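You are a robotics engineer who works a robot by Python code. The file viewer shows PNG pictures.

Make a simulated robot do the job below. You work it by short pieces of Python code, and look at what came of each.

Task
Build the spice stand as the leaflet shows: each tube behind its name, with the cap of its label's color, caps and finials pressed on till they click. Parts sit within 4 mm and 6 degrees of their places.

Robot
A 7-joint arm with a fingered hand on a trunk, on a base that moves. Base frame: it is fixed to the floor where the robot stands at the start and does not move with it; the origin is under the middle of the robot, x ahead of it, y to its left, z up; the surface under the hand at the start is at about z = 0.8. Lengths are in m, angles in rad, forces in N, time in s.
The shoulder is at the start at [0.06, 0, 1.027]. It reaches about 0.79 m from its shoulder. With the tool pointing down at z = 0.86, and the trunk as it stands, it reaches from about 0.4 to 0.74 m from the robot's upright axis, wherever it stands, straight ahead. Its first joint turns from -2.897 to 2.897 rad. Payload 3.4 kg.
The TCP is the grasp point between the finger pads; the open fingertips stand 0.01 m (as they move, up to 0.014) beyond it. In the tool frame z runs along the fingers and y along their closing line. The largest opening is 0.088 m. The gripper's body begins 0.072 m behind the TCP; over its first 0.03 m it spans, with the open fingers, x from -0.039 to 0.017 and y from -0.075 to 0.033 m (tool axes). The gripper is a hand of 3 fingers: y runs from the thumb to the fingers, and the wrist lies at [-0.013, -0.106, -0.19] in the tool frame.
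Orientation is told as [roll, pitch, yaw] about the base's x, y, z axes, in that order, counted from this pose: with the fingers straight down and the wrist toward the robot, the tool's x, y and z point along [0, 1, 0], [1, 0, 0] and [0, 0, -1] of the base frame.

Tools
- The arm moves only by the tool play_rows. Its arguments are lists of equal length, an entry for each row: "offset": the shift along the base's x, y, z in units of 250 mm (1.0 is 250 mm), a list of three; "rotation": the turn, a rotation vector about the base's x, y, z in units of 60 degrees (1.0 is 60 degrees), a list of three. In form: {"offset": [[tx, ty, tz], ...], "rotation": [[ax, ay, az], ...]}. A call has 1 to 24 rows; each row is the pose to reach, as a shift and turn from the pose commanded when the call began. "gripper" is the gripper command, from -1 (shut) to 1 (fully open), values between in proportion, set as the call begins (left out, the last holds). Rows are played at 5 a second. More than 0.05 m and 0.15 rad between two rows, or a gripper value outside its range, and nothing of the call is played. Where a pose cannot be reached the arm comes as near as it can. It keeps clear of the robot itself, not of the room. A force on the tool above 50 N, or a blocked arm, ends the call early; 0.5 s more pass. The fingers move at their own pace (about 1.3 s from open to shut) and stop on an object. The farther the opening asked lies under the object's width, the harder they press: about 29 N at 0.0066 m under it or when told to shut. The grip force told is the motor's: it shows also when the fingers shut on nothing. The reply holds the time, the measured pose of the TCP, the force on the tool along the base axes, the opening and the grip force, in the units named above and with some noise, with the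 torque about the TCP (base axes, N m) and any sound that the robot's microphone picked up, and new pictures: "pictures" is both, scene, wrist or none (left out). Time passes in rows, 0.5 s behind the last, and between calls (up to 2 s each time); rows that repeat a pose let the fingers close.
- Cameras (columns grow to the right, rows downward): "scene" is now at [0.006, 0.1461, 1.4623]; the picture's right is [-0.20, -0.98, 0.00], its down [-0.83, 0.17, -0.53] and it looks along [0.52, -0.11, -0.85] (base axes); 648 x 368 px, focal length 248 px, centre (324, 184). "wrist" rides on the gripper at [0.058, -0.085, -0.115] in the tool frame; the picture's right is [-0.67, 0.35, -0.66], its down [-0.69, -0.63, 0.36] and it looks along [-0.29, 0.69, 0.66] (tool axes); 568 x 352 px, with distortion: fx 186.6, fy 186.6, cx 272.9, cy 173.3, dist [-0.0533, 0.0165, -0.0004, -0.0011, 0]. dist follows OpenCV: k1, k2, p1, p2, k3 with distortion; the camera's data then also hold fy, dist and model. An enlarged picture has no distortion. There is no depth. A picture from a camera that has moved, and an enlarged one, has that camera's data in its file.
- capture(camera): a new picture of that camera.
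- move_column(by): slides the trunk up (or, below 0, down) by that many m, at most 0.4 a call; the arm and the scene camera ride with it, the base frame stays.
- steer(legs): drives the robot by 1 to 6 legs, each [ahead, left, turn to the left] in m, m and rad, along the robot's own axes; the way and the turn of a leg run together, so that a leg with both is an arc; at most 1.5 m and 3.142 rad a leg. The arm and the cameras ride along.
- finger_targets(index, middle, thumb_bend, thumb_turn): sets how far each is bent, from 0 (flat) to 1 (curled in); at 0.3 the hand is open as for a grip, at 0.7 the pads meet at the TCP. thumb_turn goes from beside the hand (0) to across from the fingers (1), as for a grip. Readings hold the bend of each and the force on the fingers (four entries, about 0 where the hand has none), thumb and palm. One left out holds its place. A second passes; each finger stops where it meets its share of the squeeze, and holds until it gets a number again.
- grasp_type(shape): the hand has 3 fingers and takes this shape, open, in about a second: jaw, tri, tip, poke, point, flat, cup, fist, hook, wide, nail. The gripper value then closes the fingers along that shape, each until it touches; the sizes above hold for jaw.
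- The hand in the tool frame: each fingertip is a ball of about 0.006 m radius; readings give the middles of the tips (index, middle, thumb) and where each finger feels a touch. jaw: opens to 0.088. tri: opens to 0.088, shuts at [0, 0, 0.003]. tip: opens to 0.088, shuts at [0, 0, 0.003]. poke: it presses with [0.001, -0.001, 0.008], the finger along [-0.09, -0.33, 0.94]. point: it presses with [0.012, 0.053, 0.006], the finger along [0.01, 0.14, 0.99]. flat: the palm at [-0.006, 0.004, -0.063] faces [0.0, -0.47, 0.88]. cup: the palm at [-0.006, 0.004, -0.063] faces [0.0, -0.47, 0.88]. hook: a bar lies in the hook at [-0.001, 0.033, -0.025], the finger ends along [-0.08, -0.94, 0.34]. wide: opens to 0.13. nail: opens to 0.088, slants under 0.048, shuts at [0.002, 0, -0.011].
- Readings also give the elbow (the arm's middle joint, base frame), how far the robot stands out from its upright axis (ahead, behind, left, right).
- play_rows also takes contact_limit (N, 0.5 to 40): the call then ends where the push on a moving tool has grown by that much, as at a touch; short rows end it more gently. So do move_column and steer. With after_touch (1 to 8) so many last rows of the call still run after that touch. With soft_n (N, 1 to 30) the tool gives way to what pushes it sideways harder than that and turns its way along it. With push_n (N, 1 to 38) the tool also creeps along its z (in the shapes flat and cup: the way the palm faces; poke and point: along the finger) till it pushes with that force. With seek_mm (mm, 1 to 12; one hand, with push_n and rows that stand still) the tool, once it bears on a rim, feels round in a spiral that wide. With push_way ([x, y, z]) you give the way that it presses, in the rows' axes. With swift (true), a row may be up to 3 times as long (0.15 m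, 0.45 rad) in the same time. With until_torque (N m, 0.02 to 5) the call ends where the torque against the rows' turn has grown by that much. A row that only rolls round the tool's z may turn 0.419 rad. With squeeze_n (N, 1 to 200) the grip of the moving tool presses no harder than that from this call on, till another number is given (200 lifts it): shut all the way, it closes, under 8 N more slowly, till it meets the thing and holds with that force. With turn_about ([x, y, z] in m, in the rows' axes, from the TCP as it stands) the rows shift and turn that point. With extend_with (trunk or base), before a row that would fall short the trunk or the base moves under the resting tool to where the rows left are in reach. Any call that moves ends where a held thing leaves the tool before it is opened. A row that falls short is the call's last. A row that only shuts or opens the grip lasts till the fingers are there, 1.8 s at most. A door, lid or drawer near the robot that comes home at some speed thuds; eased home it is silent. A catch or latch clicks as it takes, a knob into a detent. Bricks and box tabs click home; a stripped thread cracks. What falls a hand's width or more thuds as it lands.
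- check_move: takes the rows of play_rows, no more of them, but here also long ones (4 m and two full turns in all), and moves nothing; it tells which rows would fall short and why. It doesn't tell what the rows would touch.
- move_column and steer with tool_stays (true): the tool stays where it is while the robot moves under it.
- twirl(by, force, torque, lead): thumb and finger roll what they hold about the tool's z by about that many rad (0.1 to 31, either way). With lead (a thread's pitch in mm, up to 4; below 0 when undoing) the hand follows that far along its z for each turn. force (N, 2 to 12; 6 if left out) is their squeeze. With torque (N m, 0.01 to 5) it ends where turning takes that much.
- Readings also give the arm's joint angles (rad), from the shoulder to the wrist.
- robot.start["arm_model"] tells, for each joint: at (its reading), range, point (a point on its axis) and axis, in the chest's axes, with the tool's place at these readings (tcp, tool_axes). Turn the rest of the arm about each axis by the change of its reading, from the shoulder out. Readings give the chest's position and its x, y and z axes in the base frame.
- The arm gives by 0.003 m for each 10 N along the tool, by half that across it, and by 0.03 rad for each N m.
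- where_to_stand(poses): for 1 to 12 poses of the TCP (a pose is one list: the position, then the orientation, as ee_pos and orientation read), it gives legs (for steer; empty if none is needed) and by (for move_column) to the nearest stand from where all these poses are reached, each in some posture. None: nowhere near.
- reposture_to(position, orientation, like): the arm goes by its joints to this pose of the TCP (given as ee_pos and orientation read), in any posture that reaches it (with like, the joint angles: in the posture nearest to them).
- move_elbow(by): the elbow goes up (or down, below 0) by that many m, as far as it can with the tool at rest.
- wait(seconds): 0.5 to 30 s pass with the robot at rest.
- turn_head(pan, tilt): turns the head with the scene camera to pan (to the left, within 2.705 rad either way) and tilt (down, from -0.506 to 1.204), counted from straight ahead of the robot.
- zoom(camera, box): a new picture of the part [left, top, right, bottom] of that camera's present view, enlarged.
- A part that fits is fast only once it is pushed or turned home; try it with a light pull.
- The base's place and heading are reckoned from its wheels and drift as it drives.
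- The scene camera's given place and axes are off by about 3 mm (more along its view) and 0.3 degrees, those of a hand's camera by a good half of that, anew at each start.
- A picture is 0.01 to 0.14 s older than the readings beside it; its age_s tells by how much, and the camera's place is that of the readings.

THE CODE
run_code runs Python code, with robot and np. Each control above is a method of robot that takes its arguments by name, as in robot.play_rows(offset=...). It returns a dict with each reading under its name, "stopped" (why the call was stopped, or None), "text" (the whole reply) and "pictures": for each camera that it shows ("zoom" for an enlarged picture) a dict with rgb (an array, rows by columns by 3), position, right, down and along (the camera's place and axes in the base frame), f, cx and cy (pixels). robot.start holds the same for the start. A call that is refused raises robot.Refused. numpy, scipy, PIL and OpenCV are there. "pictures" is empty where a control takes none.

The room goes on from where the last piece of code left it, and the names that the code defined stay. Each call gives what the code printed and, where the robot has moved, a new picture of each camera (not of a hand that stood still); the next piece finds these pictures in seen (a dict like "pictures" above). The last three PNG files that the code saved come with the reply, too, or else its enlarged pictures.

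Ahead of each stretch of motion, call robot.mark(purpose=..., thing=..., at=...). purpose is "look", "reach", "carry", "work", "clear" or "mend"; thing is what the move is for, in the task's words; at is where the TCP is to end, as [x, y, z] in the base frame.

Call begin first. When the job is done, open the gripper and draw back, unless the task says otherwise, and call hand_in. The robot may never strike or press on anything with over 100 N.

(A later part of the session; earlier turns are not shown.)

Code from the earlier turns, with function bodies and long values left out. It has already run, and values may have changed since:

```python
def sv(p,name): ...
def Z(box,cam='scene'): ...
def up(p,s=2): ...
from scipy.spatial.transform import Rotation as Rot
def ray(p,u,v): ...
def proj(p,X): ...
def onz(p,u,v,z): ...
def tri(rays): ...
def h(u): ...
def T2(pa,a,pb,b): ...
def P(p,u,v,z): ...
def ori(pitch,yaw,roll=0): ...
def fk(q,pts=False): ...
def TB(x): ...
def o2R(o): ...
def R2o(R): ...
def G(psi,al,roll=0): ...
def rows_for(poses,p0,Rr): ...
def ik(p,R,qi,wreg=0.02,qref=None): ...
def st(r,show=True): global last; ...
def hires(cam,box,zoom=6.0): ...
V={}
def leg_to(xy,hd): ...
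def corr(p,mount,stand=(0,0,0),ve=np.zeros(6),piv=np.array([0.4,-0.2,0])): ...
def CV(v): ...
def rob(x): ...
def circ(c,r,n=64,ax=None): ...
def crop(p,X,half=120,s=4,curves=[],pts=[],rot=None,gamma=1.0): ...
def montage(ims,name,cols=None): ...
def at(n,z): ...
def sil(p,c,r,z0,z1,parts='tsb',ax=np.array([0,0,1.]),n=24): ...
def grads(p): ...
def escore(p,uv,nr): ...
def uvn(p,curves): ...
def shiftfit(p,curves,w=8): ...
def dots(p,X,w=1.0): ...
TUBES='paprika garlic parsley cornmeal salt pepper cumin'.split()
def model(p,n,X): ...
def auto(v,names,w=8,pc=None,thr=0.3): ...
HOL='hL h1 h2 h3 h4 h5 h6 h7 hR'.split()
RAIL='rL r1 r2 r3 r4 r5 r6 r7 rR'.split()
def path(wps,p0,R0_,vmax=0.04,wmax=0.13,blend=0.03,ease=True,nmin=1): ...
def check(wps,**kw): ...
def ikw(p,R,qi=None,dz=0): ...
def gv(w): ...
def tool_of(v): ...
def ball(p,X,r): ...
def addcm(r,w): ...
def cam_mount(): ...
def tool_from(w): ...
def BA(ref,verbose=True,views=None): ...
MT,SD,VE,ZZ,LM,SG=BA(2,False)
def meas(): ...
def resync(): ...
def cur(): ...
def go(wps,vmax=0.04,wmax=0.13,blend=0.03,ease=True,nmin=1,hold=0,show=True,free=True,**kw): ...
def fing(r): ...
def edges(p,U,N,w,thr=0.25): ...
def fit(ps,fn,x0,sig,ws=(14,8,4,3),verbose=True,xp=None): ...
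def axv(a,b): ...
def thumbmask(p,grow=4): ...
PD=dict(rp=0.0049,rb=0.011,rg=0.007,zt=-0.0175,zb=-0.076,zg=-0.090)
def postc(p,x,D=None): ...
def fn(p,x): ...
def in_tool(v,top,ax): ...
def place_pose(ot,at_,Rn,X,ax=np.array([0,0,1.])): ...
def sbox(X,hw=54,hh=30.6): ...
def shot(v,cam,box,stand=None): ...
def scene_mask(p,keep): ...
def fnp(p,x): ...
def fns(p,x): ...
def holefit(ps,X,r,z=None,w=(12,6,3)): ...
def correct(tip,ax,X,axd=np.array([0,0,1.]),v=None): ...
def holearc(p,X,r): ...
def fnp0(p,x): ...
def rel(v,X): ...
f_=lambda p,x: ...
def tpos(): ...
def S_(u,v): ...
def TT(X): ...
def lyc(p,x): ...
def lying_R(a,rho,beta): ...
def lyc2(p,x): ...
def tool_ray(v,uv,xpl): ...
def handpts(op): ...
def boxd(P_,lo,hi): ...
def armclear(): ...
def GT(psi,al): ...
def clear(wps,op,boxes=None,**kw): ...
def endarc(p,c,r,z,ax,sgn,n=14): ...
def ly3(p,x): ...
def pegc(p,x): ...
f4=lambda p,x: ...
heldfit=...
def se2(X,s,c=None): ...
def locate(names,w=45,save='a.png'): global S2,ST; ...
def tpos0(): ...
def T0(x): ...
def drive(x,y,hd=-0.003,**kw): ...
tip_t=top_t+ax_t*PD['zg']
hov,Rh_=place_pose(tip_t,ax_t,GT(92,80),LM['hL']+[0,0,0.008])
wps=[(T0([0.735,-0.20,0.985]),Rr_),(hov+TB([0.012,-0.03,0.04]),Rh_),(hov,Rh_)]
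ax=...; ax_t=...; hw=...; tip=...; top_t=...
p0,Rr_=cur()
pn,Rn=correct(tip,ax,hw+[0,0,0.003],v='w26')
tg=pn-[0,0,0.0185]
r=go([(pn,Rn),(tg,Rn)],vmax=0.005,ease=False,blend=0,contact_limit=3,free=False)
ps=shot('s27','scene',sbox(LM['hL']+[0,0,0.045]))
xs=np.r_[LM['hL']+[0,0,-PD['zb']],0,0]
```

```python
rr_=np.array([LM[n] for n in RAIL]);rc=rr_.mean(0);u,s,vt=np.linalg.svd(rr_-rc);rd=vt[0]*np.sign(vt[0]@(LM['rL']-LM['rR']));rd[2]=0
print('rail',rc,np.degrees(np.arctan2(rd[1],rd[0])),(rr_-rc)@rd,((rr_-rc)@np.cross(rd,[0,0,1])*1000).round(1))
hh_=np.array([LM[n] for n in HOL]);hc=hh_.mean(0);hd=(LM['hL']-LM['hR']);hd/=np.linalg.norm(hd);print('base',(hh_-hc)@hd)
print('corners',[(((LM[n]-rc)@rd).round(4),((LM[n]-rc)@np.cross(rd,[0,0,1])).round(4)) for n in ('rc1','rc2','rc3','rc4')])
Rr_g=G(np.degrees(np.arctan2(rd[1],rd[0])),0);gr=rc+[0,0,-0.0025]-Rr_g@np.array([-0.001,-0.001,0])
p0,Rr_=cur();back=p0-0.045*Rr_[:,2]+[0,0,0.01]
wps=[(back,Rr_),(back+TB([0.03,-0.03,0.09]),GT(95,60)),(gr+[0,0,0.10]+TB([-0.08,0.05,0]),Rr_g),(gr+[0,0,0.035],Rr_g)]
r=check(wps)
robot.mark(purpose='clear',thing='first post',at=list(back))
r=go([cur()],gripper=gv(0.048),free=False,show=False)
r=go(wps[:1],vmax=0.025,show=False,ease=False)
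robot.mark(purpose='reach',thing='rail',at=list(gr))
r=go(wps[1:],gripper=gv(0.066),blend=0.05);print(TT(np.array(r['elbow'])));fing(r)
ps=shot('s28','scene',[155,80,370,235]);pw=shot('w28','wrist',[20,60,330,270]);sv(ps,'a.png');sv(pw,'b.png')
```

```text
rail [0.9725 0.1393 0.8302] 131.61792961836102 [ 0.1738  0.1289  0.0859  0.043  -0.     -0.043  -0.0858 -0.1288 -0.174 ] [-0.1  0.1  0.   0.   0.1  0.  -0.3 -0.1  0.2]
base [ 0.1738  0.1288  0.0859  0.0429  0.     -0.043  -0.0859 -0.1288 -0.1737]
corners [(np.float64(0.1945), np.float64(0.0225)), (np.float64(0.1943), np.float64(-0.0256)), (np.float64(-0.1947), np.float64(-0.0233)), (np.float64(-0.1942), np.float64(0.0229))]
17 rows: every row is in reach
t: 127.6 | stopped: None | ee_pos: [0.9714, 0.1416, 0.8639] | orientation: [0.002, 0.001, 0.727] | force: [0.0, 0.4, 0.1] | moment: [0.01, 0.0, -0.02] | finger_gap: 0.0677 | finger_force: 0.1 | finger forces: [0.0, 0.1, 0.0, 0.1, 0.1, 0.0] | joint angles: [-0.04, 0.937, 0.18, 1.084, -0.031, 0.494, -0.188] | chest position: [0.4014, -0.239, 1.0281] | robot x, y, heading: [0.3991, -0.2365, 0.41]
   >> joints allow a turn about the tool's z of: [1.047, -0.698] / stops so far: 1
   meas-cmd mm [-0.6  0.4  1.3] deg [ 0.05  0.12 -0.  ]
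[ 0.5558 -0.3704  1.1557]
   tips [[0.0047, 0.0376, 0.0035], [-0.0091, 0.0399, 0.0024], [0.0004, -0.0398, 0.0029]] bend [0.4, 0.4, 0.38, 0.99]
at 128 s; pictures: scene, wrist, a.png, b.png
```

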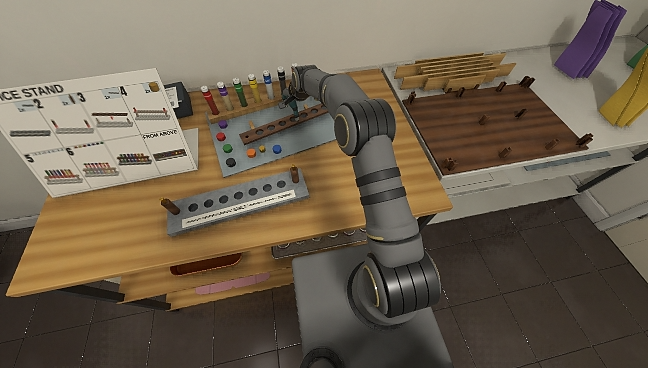

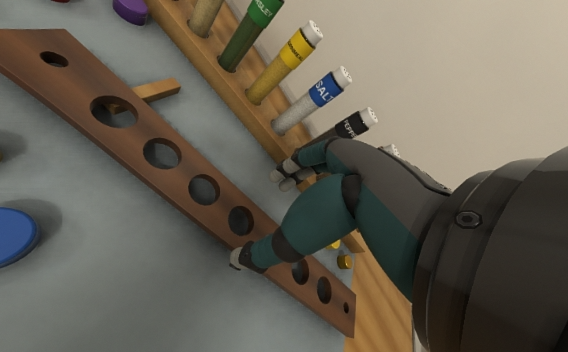

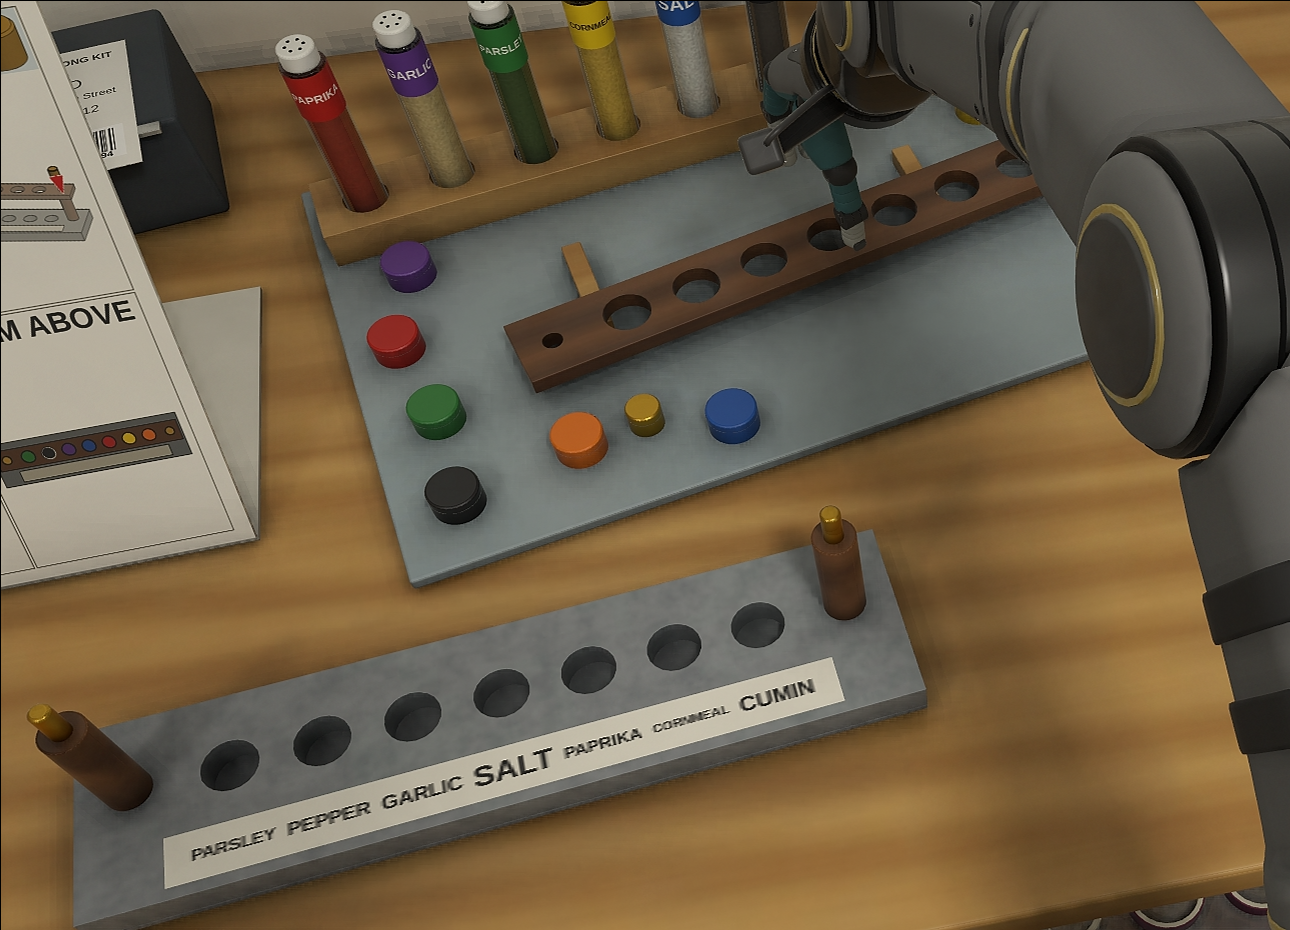

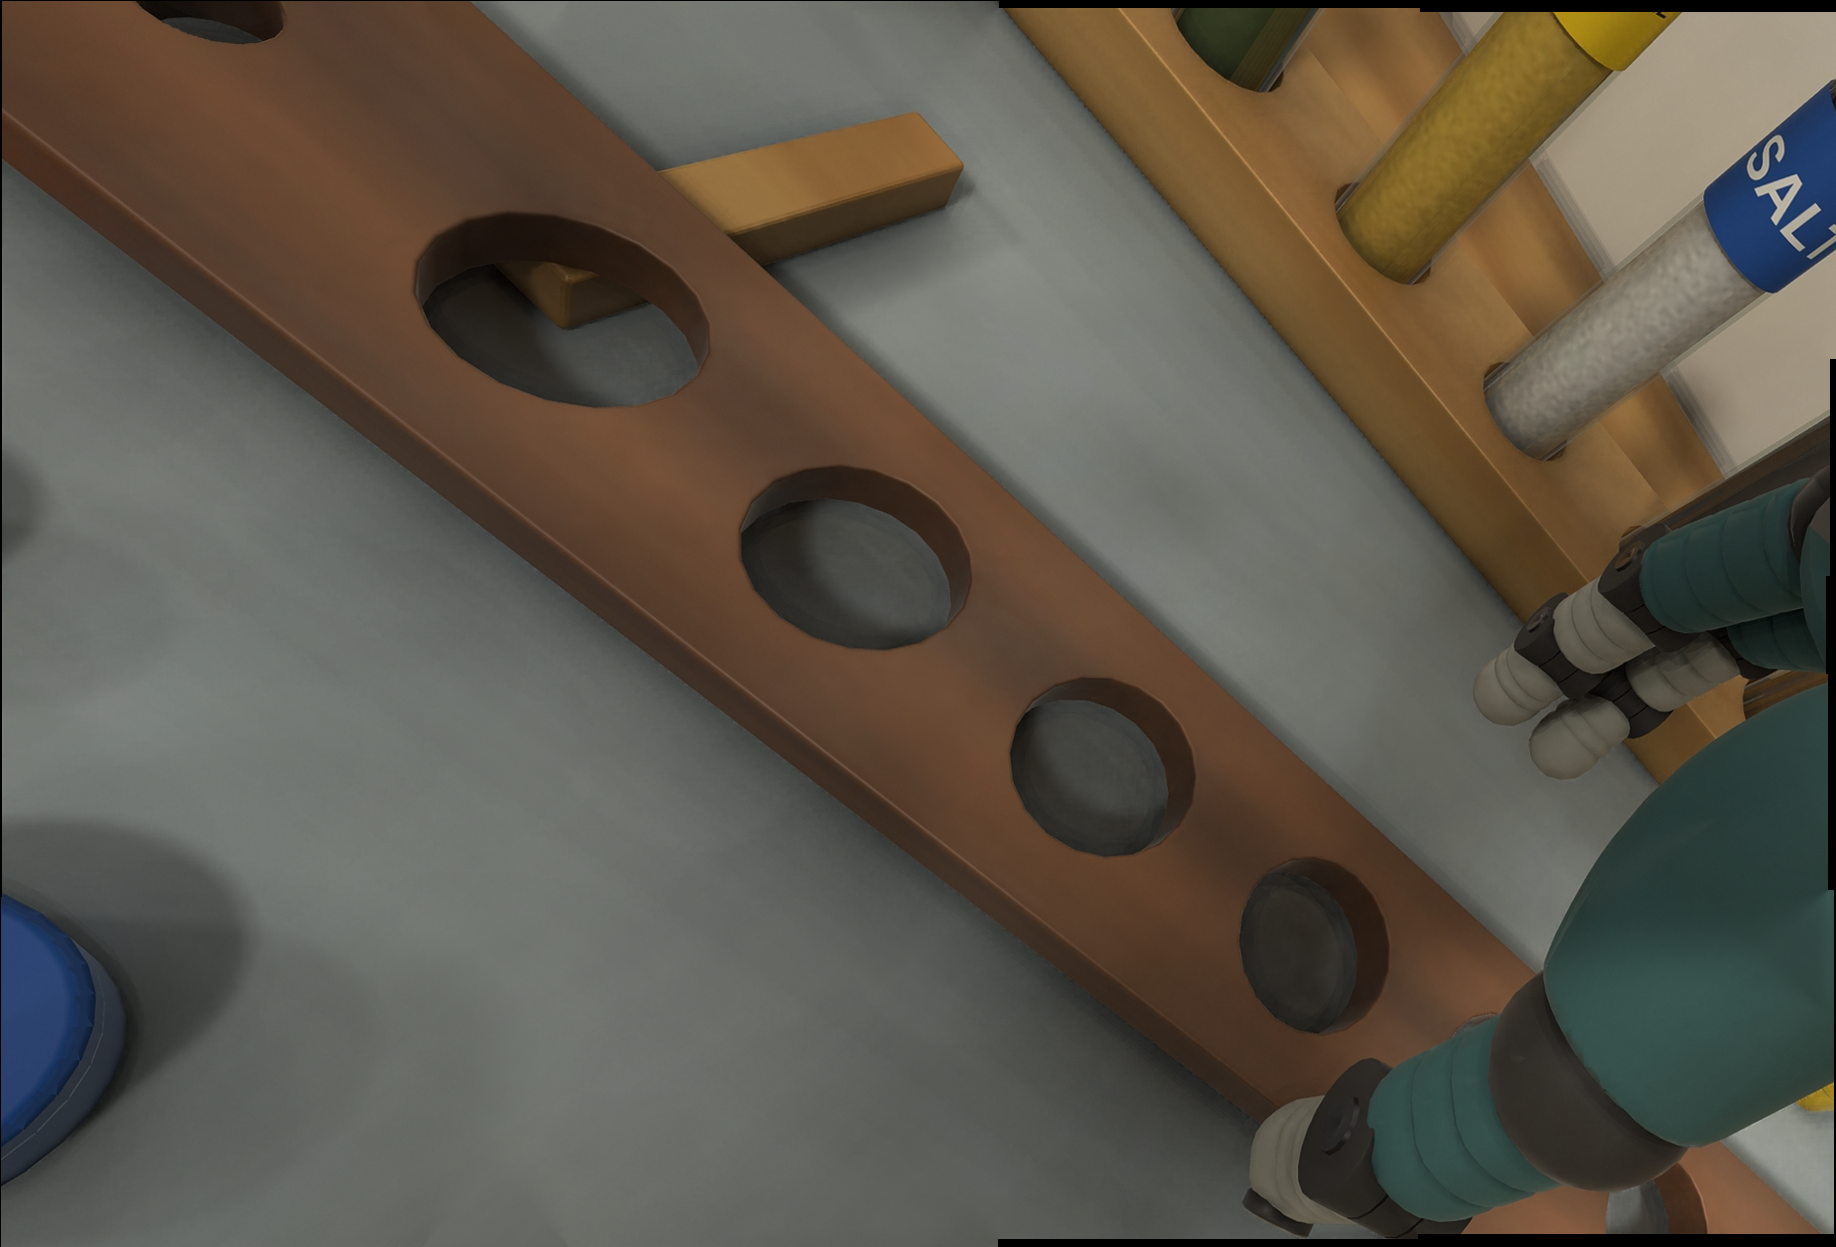

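```python
RS=np.array([0.1738,0.1288,0.0859,0.0429,0,-0.0429,-0.0859,-0.1288,-0.1738])
def railR(x): return Rot.from_euler('ZYX',x[3:6]).as_matrix()
def railh(x,i): return np.array(x[:3])+railR(x)[:,0]*RS[i]
def railc(idx):
    def f(p,x):
        Rm=railR(x);return [np.array(x[:3])+(circ([RS[i],0,0],0.0058 if i in(0,8) else 0.0139,36))@Rm.T for i in (idx[p['key']] if isinstance(idx,dict) else idx)]
    return f
pa=shot('w28a','wrist',[10,25,104,84]);pb=shot('w28b','wrist',[280,255,374,330])
pa['key']='a';pb['key']='b';pw['key']='w';ps['key']='s'
x0=np.r_[rc,np.arctan2(rd[1],rd[0]),0,0]
xr=fit([pa,pw,pb],railc(dict(a=[0],w=[1,2,3,4],b=[7,8])),x0,[.003]*3+[.02,.02,.02],ws=(14,8,4,3));print(xr,x0,rel('w28',xr[:3]))
xs=fit([ps],railc([0,1,2,3,5,6]),x0,[.003,.003,.0001,.02,.001,.001],ws=(8,4,3));print(xs)
PIN={}
for n in ('hL','hR'):
    x=fit([ps],lambda p,x:postc(p,x)[:6],np.r_[LM[n]+[0,0,-PD['zb']],0,0],[.002,.002,.0003,.003,.003],ws=(9,6,4));PIN[n]=x[:3];print(n,x,x[:3]-LM[n])
print(np.linalg.norm(PIN['hL']-PIN['hR']))
montage([crop(pa,railh(xr,0),(200,150),2,railc([0])(pa,xr)),crop(pb,railh(xr,8),(200,150),2,railc([7,8])(pb,xr))]+[crop(ps,PIN[n]-[0,0,0.04],(100,75),4,postc(ps,np.r_[PIN[n],0,0])[:6]) for n in PIN],'a.png',2)
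```

```text
fit n [37, 148, 74] inl 237 med 0.4 sig [0.0001 0.0001 0.0001 0.0005 0.0006 0.0064]
[0.972  0.1399 0.8303 2.2972 0.0008 0.017 ] [0.9725 0.1393 0.8302 2.2972 0.     0.    ] [0.9717 0.1401 0.8293]
   fit n [222] inl 222 med 0.17 sig [0.0002 0.0002 0.0001 0.002  0.001  0.0011]
[0.9726 0.1393 0.8302 2.2974 0.     0.0001]
   fit n [122] inl 119 med 0.23 sig [0.0002 0.0004 0.0003 0.0024 0.0029]
hL [0.5533 0.3639 0.9015 0.     0.0001] [0.0003 0.001  0.0789]
   fit n [122] inl 116 med 0.34 sig [0.0006 0.0004 0.0003 0.0065 0.0059]
hR [0.7284 0.0623 0.9015 0.0009 0.0033] [ 0.     -0.0005  0.0789]
0.34864642541813035
at 128 s; pictures: a.png
```

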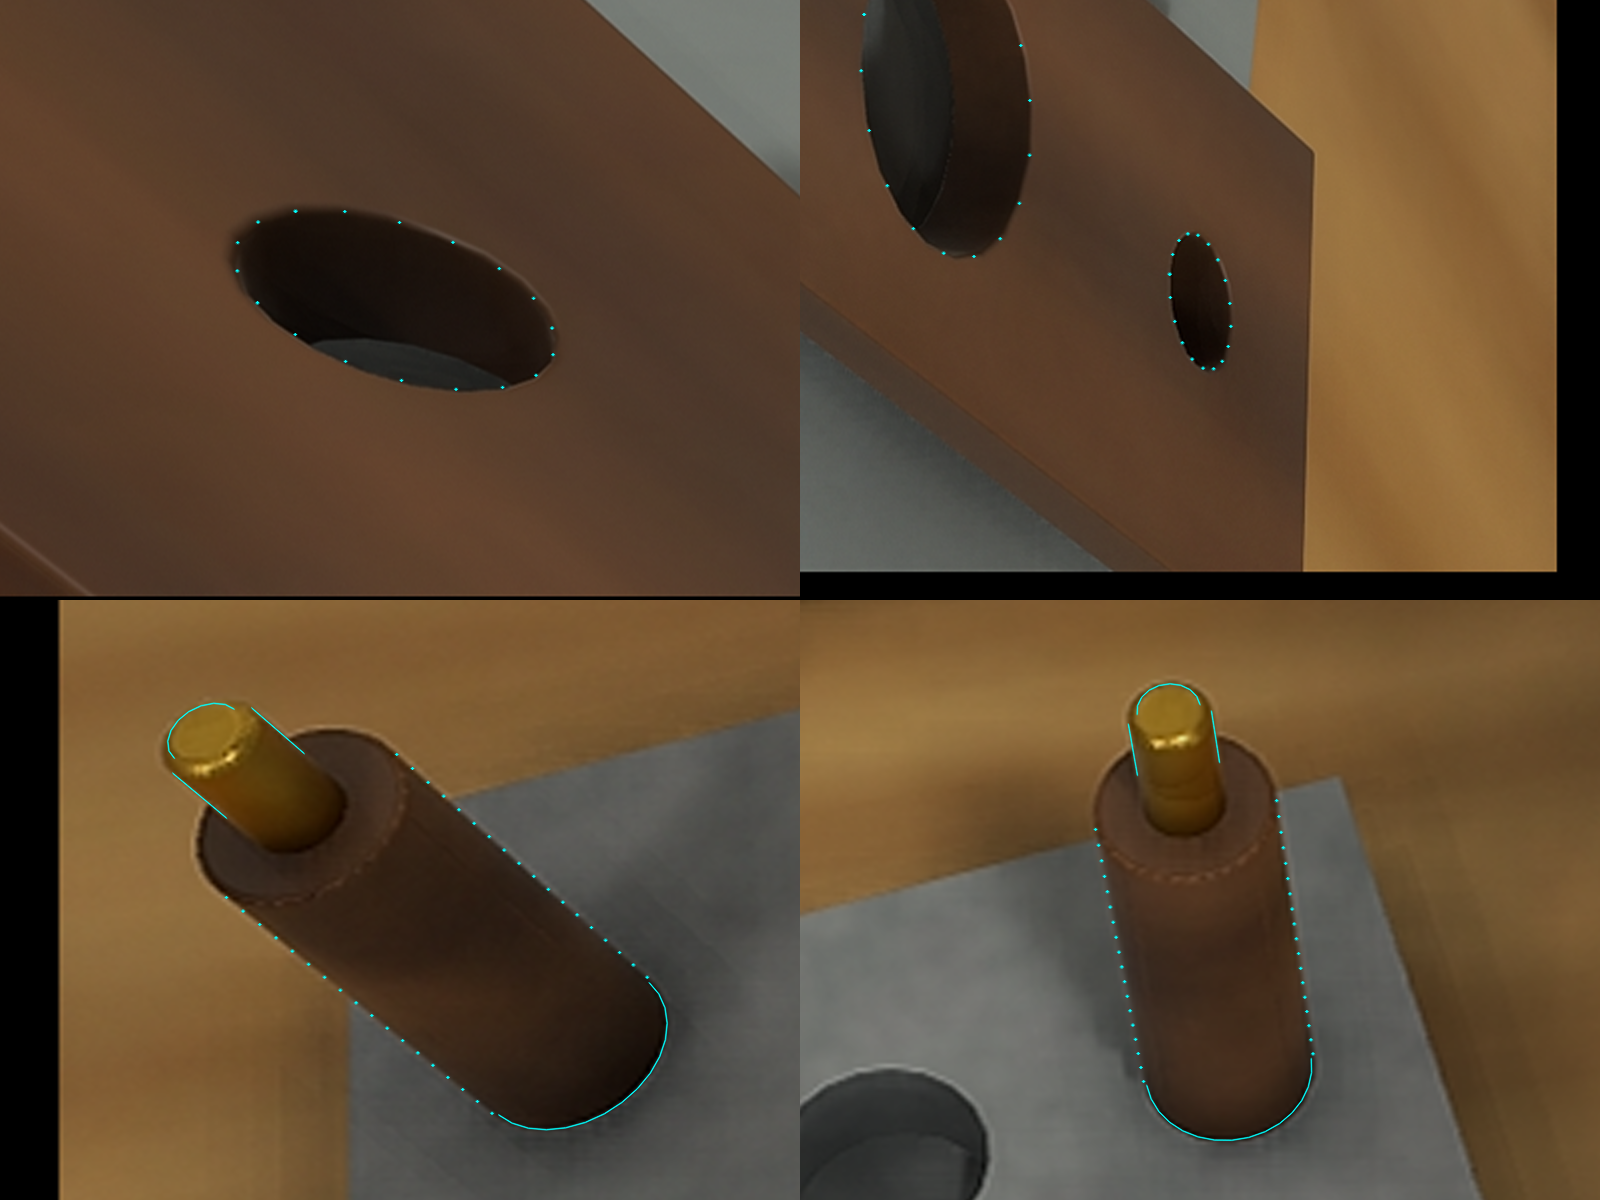

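```python
gr=rel('w28',xr[:3])+[0,0,-0.0026]-Rr_g@np.array([-0.001,-0.001,0])
robot.mark(purpose='reach',thing='rail',at=list(gr))
r=go([(gr,Rr_g)],vmax=0.015)
r=go([cur()],gripper=-1,squeeze_n=12,free=False);fing(r)
ff=r['finger forces']
if min(ff[0],ff[1],ff[4])>1:
    robot.mark(purpose='carry',thing='rail',at=list(hc+[0,0,0.069]))
    r=go([(gr+[0,0,0.03],Rr_g)],vmax=0.015);fing(r)
def railshots(tag,c_t,R_t):
    w=robot.capture(camera='wrist')['pictures']['wrist'];p,R=tool_from(w);wc=corr(w,MT['wrist']);out=[];idx={}
    for k,ids in (('a',[0]),('b',[1,2]),('c',[3,4]),('d',[7,8])):
        uv=proj(wc,np.array([p+R@(c_t+R_t[:,0]*RS[i]) for i in ids]))
        m=30 if k in 'abc' else 24
        b=[max(0,uv[:,0].min()-m-8),max(0,uv[:,1].min()-m),min(568,uv[:,0].max()+m+8),min(352,uv[:,1].max()+m+(14 if k=='d' else 0))]
        pk=shot(tag+k,'wrist',b);pk['key']=k;idx[k]=ids;out.append(pk)
    return out,idx,p,R
def railfit(tag,c_t,R_t,ws=(40,25,14,8,4,3)):
    vs,idx,p,R=railshots(tag,c_t,R_t)
    x0=np.r_[p+R@c_t,Rot.from_matrix(R@R_t).as_euler('ZYX')]
    x=fit(vs,railc(idx),x0,[.003]*3+[.05,.03,.05],ws=ws)
    print('   rail',x[:3],np.degrees(x[3:]),'change',((x-x0)[:3]*1000).round(1),np.degrees((x-x0)[3:]).round(2))
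    return x,R.T@(x[:3]-p),R.T@railR(x),vs,idx
c_t=np.array([-0.001,-0.001,-0.0026]);R_t=Rr_g.T@railR(np.r_[xr[:4],0,0])
xr2,c_t,R_t,vs,idx=railfit('w29',c_t,R_t)
montage([crop(v_,np.mean([railh(xr2,i) for i in idx[v_['key']]],0),(330,260),1.1,railc(idx)(v_,xr2)) for v_ in vs],'a.png',2)
```

```text
t: 128.8 | stopped: None | ee_pos: [0.9714, 0.142, 0.8278] | orientation: [0.002, 0.001, 0.727] | force: [-1.3, 0.1, 0.3] | moment: [0.0, -0.02, -0.01] | finger_gap: 0.0677 | finger_force: 0.1 | finger forces: [0.0, 0.0, 0.0, 0.0, 0.0, 0.1] | joint angles: [-0.044, 1.002, 0.176, 1.093, -0.035, 0.422, -0.194] | chest position: [0.4014, -0.239, 1.0281] | robot x, y, heading: [0.3991, -0.2365, 0.41]
   >> joints allow a turn about the tool's z of: [1.222, -0.698] / stops so far: 1
   meas-cmd mm [-0.6 -0.2  1.2] deg [0.01 0.14 0.01]
t: 130.8 | stopped: None | ee_pos: [0.9716, 0.1419, 0.8278] | orientation: [0.002, 0.001, 0.727] | force: [0.2, -0.2, 0.5] | moment: [-0.05, 0.01, -0.04] | finger_gap: 0.041 | finger_force: 11.6 | finger forces: [7.4, 4.6, 0.0, 0.0, 12.0, 0.0] | joint angles: [-0.044, 1.002, 0.178, 1.093, -0.035, 0.421, -0.195] | chest position: [0.4014, -0.2389, 1.0281] | robot x, y, heading: [0.3991, -0.2365, 0.41]
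   >> mean force: [0.14, -0.16, -0.07] / touch: [[0.0049, 0.0205, 0.0025], [-0.01, 0.0195, 0.0043], [-0.0008, -0.0281, 0.0031]] / joints allow a turn about the tool's z of: [1.222, -0.698] / stops so far: 1
   meas-cmd mm [-0.2 -0.2  0.8] deg [0.03 0.07 0.01]
   tips [[0.0051, 0.0227, 0.0026], [-0.0087, 0.0243, 0.0041], [-0.0001, -0.0317, 0.0024]] bend [0.54, 0.54, 0.49, 1.0]
t: 132.0 | stopped: None | ee_pos: [0.9721, 0.1415, 0.8556] | orientation: [0.002, 0.001, 0.727] | force: [0.0, 0.2, -0.5] | moment: [0.02, -0.01, 0.0] | finger_gap: 0.0406 | finger_force: 12.4 | finger forces: [7.3, 4.5, 0.0, 0.0, 12.0, 0.1] | joint angles: [-0.042, 0.949, 0.178, 1.091, -0.033, 0.476, -0.188] | chest position: [0.4014, -0.2389, 1.0281] | robot x, y, heading: [0.3991, -0.2365, 0.41]
   >> touch: [[0.0059, 0.0205, 0.0026], [-0.0091, 0.0202, 0.0031], [-0.0003, -0.0278, 0.003]] / joints allow a turn about the tool's z of: [1.047, -0.698] / stops so far: 1
   meas-cmd mm [ 0.   0.1 -0.7] deg [0.06 0.17 0.01]
   tips [[0.0051, 0.0227, 0.0026], [-0.0087, 0.0243, 0.0041], [-0.0006, -0.0321, 0.0035]] bend [0.54, 0.54, 0.49, 1.0]
   fit n [19, 68, 74, 74] inl 202 med 0.45 sig [0.0001 0.0001 0.0001 0.0005 0.0005 0.0047]
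   rail [0.9697 0.1382 0.8588] [131.3569  -0.9921   1.1134] change [-1.9 -2.  -0.2] [-0.25 -0.79  1.  ]
at 132 s; pictures: scene, wrist, a.png
```

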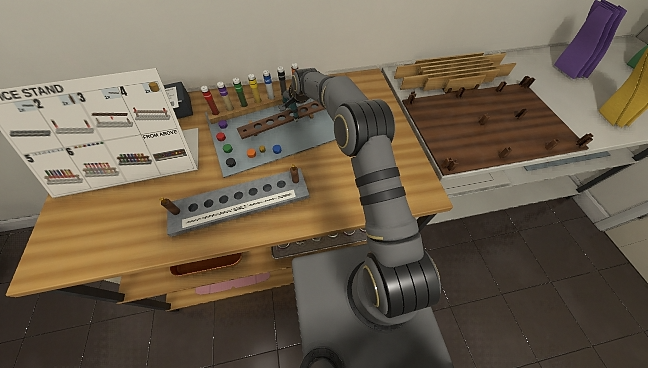

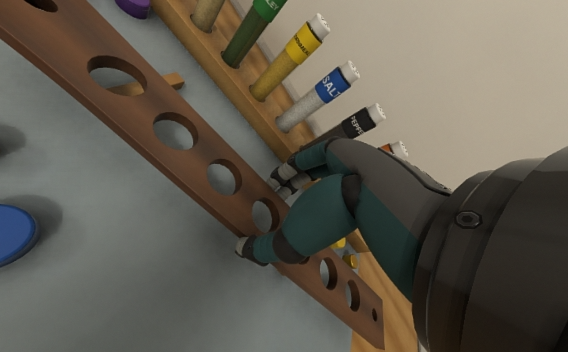

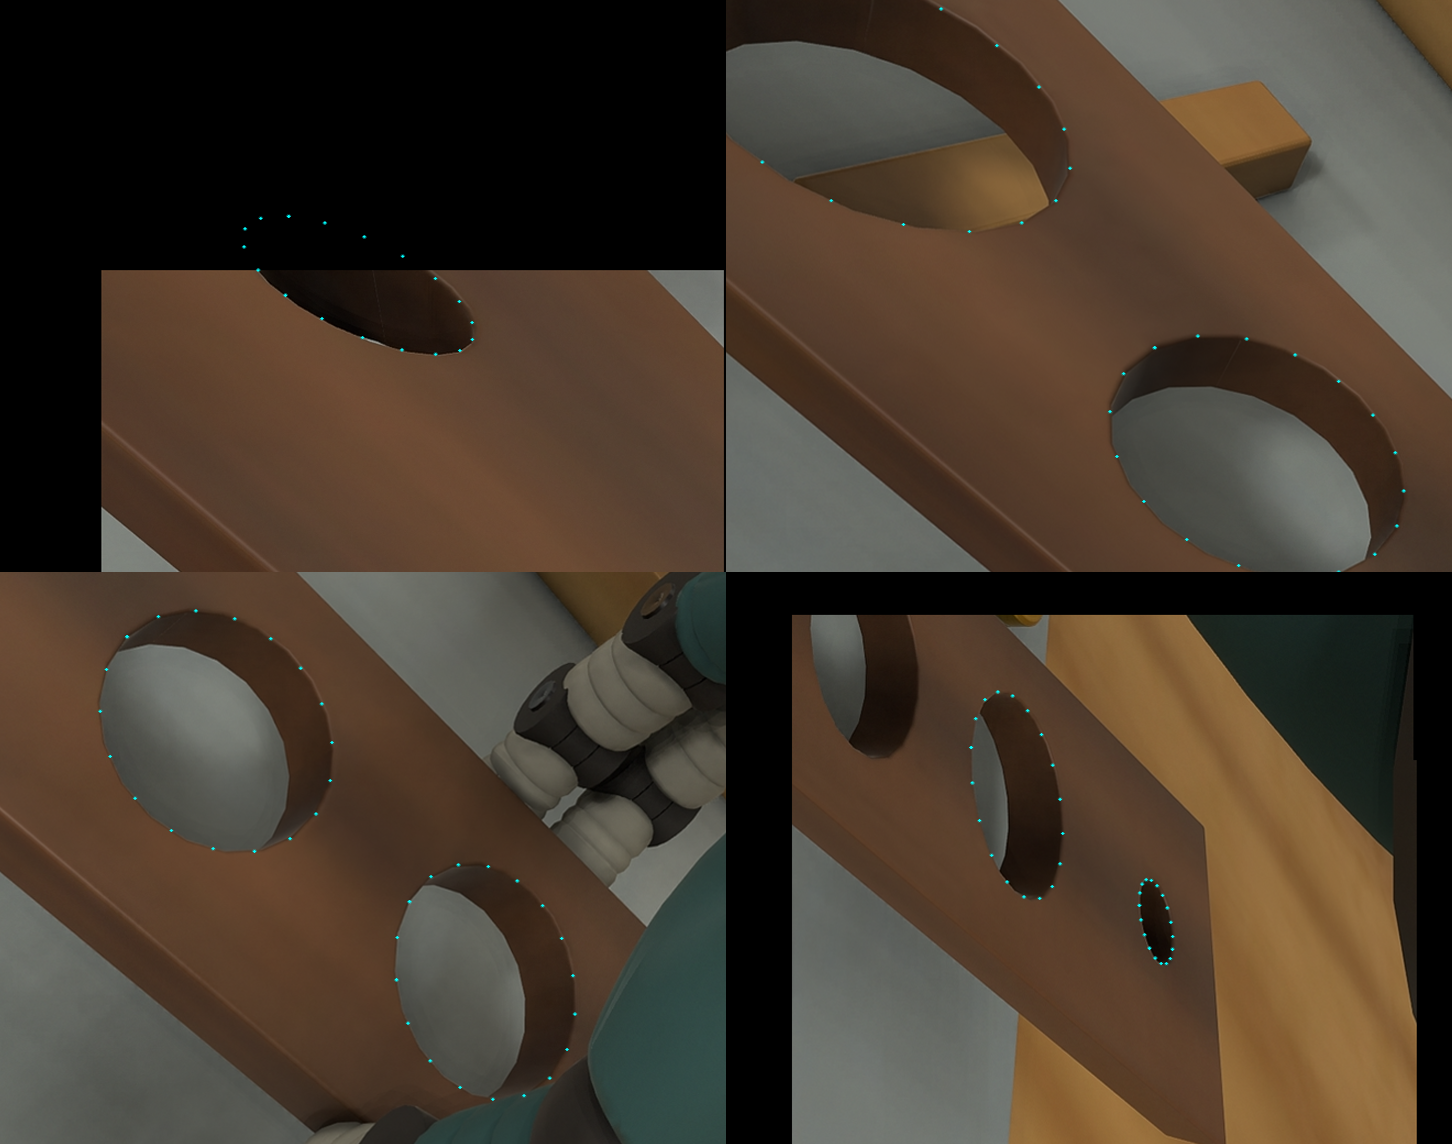

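```python
pd2=PIN['hL']-PIN['hR'];yawd=np.arctan2(pd2[1],pd2[0]);pc_=(PIN['hL']+PIN['hR'])/2
Rd_=railR([0,0,0,yawd,0.0008,0.017]);Rn=Rd_@R_t.T;hov=pc_+[0,0,0.018]-Rn@c_t
p0,Rr_=cur()
wps=[(p0+TB([-0.02,0.01,0.055]),Rr_),(hov+TB([0.03,-0.02,0.025]),Rn),(hov,Rn)]
r=check(wps)
if 'every row' in r['text']:
    r=go(wps,vmax=0.032,blend=0.03);fing(r);print(TT(np.array(r['elbow'])))
    xr3,c_t,R_t,vs,idx=railfit('w30',c_t,R_t)
    for i,n in ((0,'hL'),(8,'hR')): print(n,'hole-pin mm',((railh(xr3,i)-PIN[n])*1000).round(1))
    sL=shot('s30L','scene',sbox(PIN['hL']));sR=shot('s30R','scene',sbox(PIN['hR']))
    pcs=sum([postc(sL,np.r_[PIN[n],0,0])[:6] for n in PIN],[])
    montage([crop(s_,PIN[n],(130,110),3.2,railc([0,1,7,8])(s_,xr3)+[(c,(255,0,255)) for c in postc(s_,np.r_[PIN[n],0,0])[:6]]) for s_,n in ((sL,'hL'),(sR,'hR'))],'a.png')
```

```text
11 rows: every row is in reach
t: 136.2 | stopped: None | ee_pos: [0.6411, 0.2149, 0.9162] | orientation: [-0.015, 0.003, 0.529] | force: [-0.1, -1.4, -1.2] | moment: [0.04, -0.01, 0.02] | finger_gap: 0.0406 | finger_force: 11.9 | finger forces: [7.4, 4.3, 0.0, 0.0, 11.8, 0.0] | joint angles: [-1.208, 0.325, -0.36, 1.908, -0.663, 0.553, 1.278] | chest position: [0.4006, -0.2388, 1.0281] | robot x, y, heading: [0.3991, -0.2365, 0.41]
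   >> touch: [[0.0062, 0.0198, 0.0034], [-0.0092, 0.0205, 0.0041], [-0.0001, -0.0279, 0.0027]] / joints allow a turn about the tool's z of: [1.92, -0.349] / stops so far: 1
   meas-cmd mm [-1.3 -2.  -0.9] deg [-0.11  0.09 -0.08]
   tips [[0.0051, 0.0227, 0.0026], [-0.0087, 0.0243, 0.0041], [-0.0006, -0.0321, 0.0035]] bend [0.54, 0.54, 0.49, 1.0]
[ 0.3794 -0.2843  1.263 ]
   fit n [18, 73, 73, 74] inl 214 med 0.49 sig [0.0001 0.0001 0.0001 0.0005 0.0005 0.0046]
   rail [0.6404 0.2103 0.9186] [120.1249  -0.005    0.8869] change [-0.   0.1 -0.1] [ 0.06 -0.12 -0.16]
hL hole-pin mm [-0.1 -3.2 17.1]
hR hole-pin mm [-0.7 -2.3 17. ]
at 136 s; pictures: scene, wrist, a.png
```

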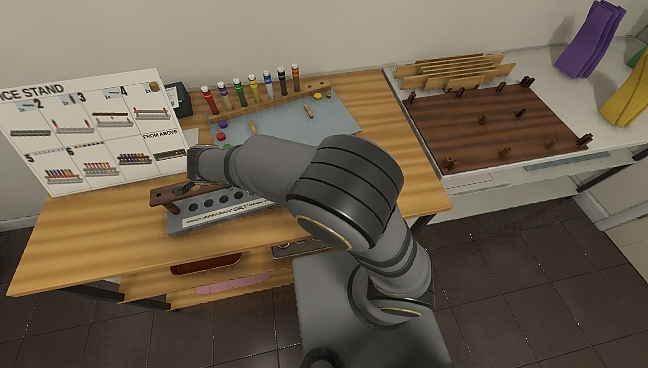

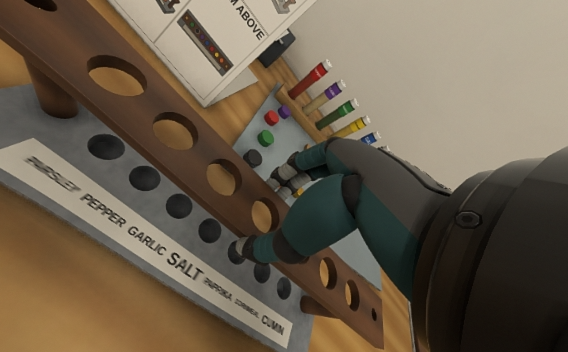

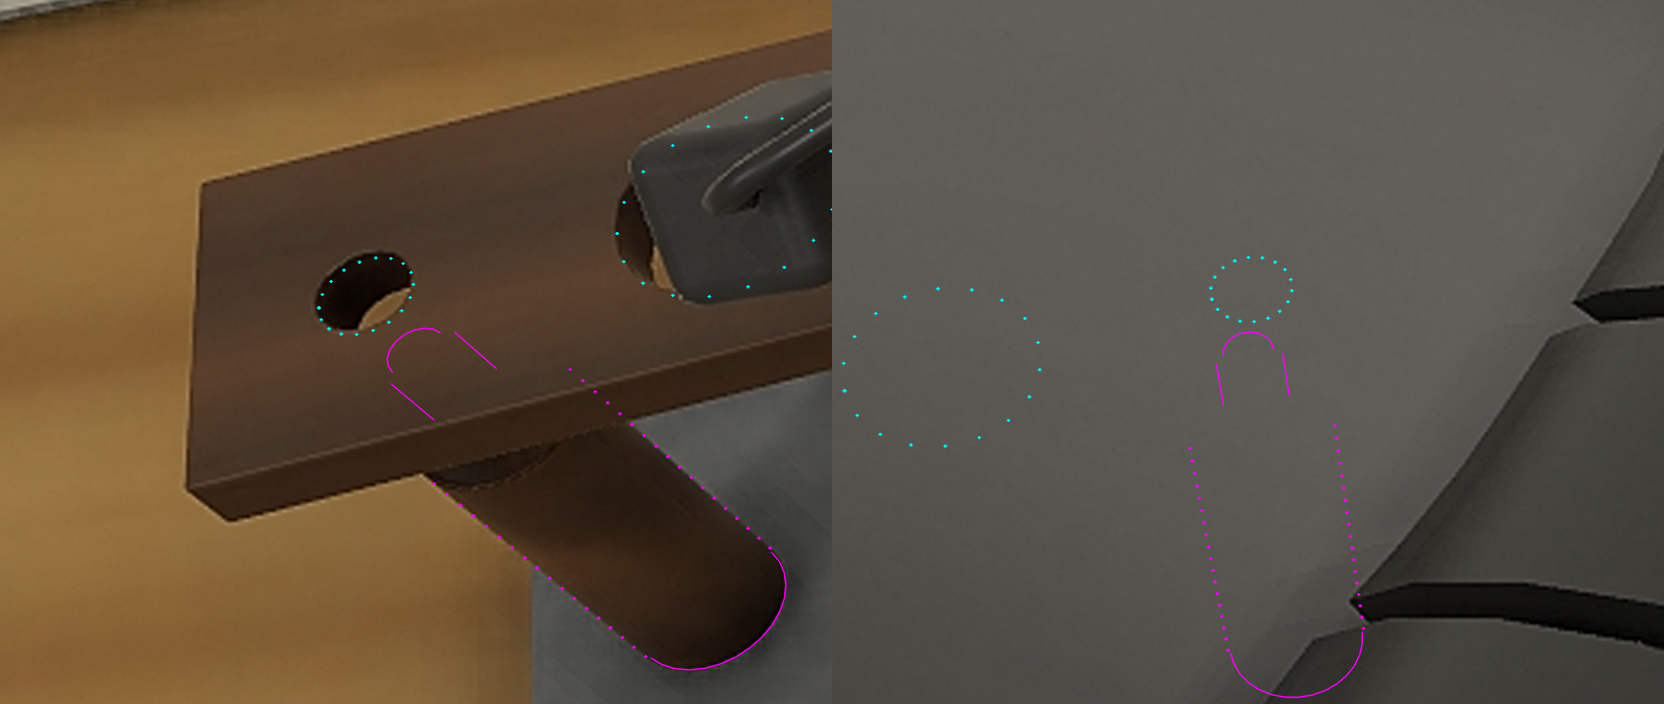

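```python
pL=shot('w31L','wrist',[15,50,210,225]);pR=shot('w31R','wrist',[225,255,345,330])
pL['key']='L';pR['key']='R'
def basec(p,x):
    Rm=Rot.from_euler('z',x[3]).as_matrix();f=lambda X:(np.array(X)-hc)@Rm.T+hc+x[:3]
    if p['key']=='L': return [circ(f(LM[n]),0.0135,36) for n in('h1','h2','h3')]+sil(p,f(PIN['hL']),PD['rb'],PD['zb'],-0.05,'sb',n=14)
    return [circ(f(LM[n]),0.0135,36) for n in('h7',)]+sil(p,f(PIN['hR']),PD['rb'],PD['zb'],-0.062,'sb',n=14)
xb=fit([pL,pR],basec,np.zeros(4),[.003,.003,.002,.01],ws=(14,8,4,3));print(xb)
Rm=Rot.from_euler('z',xb[3]).as_matrix();PW={n:(PIN[n]-hc)@Rm.T+hc+xb[:3] for n in PIN}
for i,n in ((0,'hL'),(8,'hR')): print(n,'hole-pin mm (wrist)',((railh(xr3,i)-PW[n])*1000).round(1))
sL['key']='s';xs=fit([sL],lambda p,x:[circ(x,0.0058)],railh(xr3,0),[.003,.003,.0001],ws=(9,6,4));print('scene left',((xs-PIN['hL'])*1000).round(1))
montage([crop(pL,LM['h1'],(560,480),0.8,basec(pL,xb)),crop(pR,LM['hR'],(330,220),1.5,basec(pR,xb))],'a.png')
```

```text
fit n [145, 74] inl 182 med 0.46 sig [0.0001 0.0001 0.0001 0.0004]
[-0.0002 -0.0003 -0.0001 -0.001 ]
hL hole-pin mm (wrist) [ 0.  -2.9 17.1]
hR hole-pin mm (wrist) [-0.3 -1.9 17.1]
   fit n [65] inl 61 med 0.19 sig [0.0002 0.0002 0.0001]
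scene left [ 0.6 -2.4 17.1]
at 136 s; pictures: a.png
```

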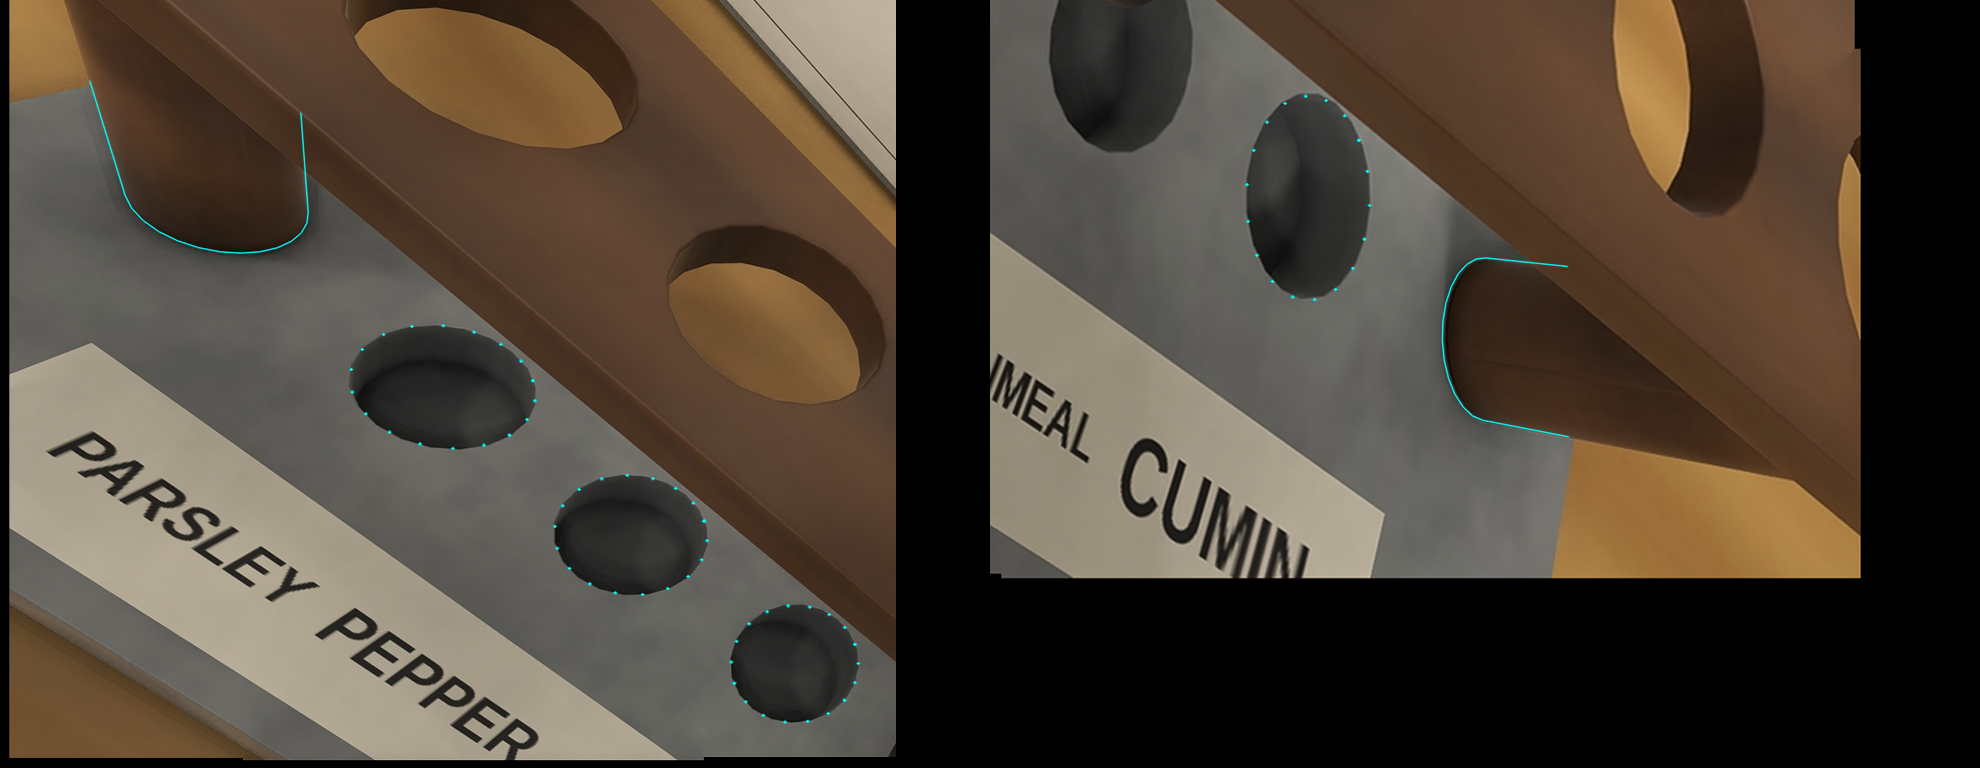

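```python
def railcheck(tag):
    global xr3,c_t,R_t
    xr3,c_t,R_t,vs,idx=railfit(tag,c_t,R_t,ws=(14,8,4,3))
    pL=shot(tag+'L','wrist',[15,45,210,225]);pR=shot(tag+'R','wrist',[225,255,345,335]);pL['key']='L';pR['key']='R'
    xb=fit([pL,pR],basec,np.zeros(4),[.003,.003,.002,.01],ws=(14,8,4,3));Rm=Rot.from_euler('z',xb[3]).as_matrix();PW={n:(PIN[n]-hc)@Rm.T+hc+xb[:3] for n in PIN}
    e={n:railh(xr3,i)-PW[n] for i,n in ((0,'hL'),(8,'hR'))};print(xb,{n:(v*1000).round(1) for n,v in e.items()});return e
p0,Rr_=cur()
r=go([(p0+[0.0001,0.0017,-0.005],Rr_)],vmax=0.004,ease=False,hold=1)
e=railcheck('w32')
```

```text
t: 137.0 | stopped: None | ee_pos: [0.6433, 0.2165, 0.9116] | orientation: [-0.015, 0.003, 0.529] | force: [0.0, -0.5, -1.7] | moment: [0.01, 0.01, 0.01] | finger_gap: 0.0406 | finger_force: 12.5 | finger forces: [7.4, 4.5, 0.1, 0.1, 11.8, 0.1] | joint angles: [-1.203, 0.346, -0.358, 1.897, -0.661, 0.545, 1.281] | chest position: [0.4007, -0.2387, 1.0281] | robot x, y, heading: [0.3991, -0.2365, 0.41]
   >> touch: [[0.0063, 0.0199, 0.0034], [-0.0086, 0.0207, 0.0041], [0.0001, -0.028, 0.0027]] / joints allow a turn about the tool's z of: [1.92, -0.349] / stops so far: 1
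   meas-cmd mm [ 0.2 -0.8  0.1] deg [-0.02  0.14 -0.02]
   fit n [18, 74, 73, 74] inl 214 med 0.49 sig [0.0001 0.0001 0.0001 0.0006 0.0005 0.0046]
   rail [0.6407 0.2134 0.9147] [120.1938  -0.1867   0.9594] change [ 0. -0. -0.] [ 0.01 -0.   -0.01]
   fit n [144, 74] inl 184 med 0.41 sig [0.0001 0.0001 0.0002 0.0004]
[-0.0014 -0.      0.0005 -0.0006] {'hL': array([ 1.3, -0.3, 13.2]), 'hR': array([ 1.3,  0.9, 12. ])}
at 137 s; pictures: scene, wrist, 668_zoom.png, 669_zoom.png, 670_zoom.png
```

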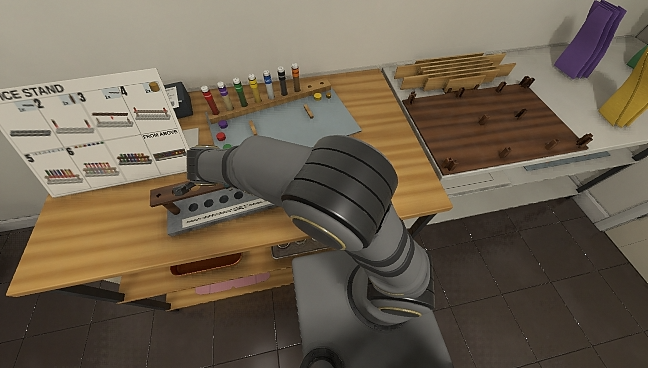

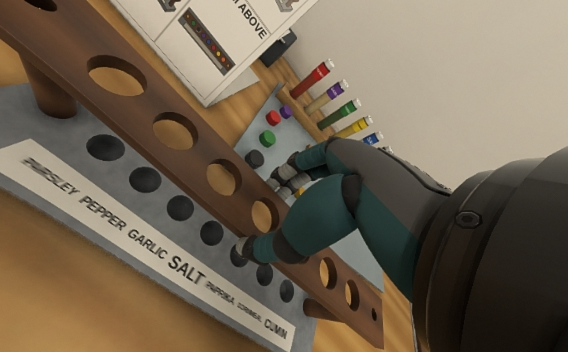

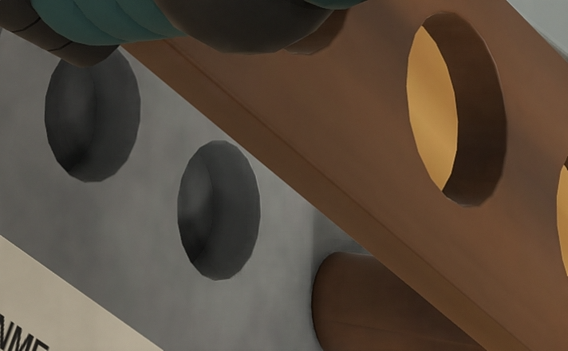

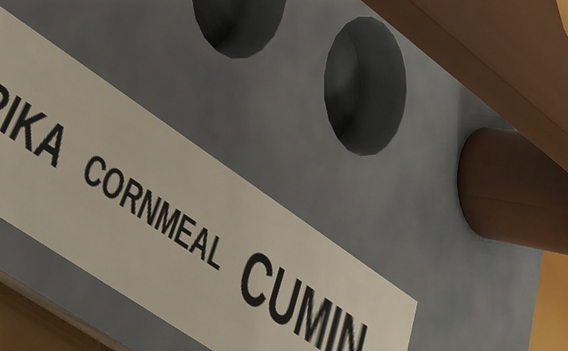

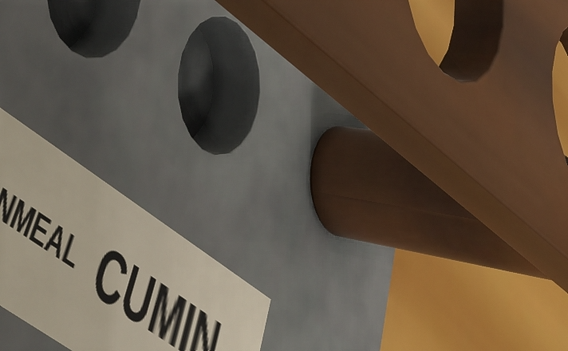

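```python
p0,Rr_=cur();d=np.array([-0.0011,-0.0003,0])
r=go([(p0+d+[0,0,-0.001],Rr_),(p0+d+[0,0,-0.0225],Rr_)],vmax=0.004,ease=False,blend=0,contact_limit=3,free=False);print('down',p0[2]-last['ee_pos'][2]);fing(r)
xr3,c_t,R_t,vs,idx=railfit('w33',c_t,R_t,ws=(25,14,8,4,3))
print([(railh(xr3,i)-PIN[n]).round(4) for i,n in ((0,'hL'),(8,'hR'))])
sL=shot('s33L','scene',sbox(PIN['hL']))
montage([crop(sL,PIN['hL'],(130,110),3.2),crop(vs[3],railh(xr3,8),(200,170),2)],'a.png')
```

```text
t: 138.9 | stopped: None | ee_pos: [0.6441, 0.2174, 0.8897] | orientation: [-0.014, 0.002, 0.534] | force: [1.0, -0.1, 1.3] | moment: [0.02, 0.04, 0.06] | finger_gap: 0.0405 | finger_force: 12.0 | finger forces: [7.8, 4.4, 0.0, 0.0, 12.3, 0.1] | joint angles: [-1.218, 0.394, -0.375, 1.916, -0.696, 0.485, 1.344] | chest position: [0.4006, -0.2388, 1.0281] | robot x, y, heading: [0.3991, -0.2365, 0.41]
   >> touch: [[0.0042, 0.0196, 0.003], [-0.0088, 0.0195, 0.0028], [-0.0002, -0.0279, 0.0027]] / joints allow a turn about the tool's z of: [2.094, -0.524] / stops so far: 1
   meas-cmd mm [1.7 0.7 0.9] deg [0.02 0.11 0.11]
down 0.022203065089142715
   tips [[0.0043, 0.0227, 0.0029], [-0.0091, 0.024, 0.0033], [-0.0006, -0.0321, 0.0035]] bend [0.54, 0.54, 0.49, 1.0]
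   fit n [20, 73, 73, 63] inl 195 med 0.46 sig [0.0001 0.0001 0.0001 0.0005 0.0005 0.0048]
   rail [0.6409 0.2139 0.8935] [119.5287  -0.0158   0.9586] change [ 0.  -0.4  0.2] [-0.64  0.17 -0.03]
[array([ 0.002 ,  0.0012, -0.008 ]), array([-0.0018,  0.0003, -0.0081])]
at 139 s; pictures: scene, wrist, a.png
```

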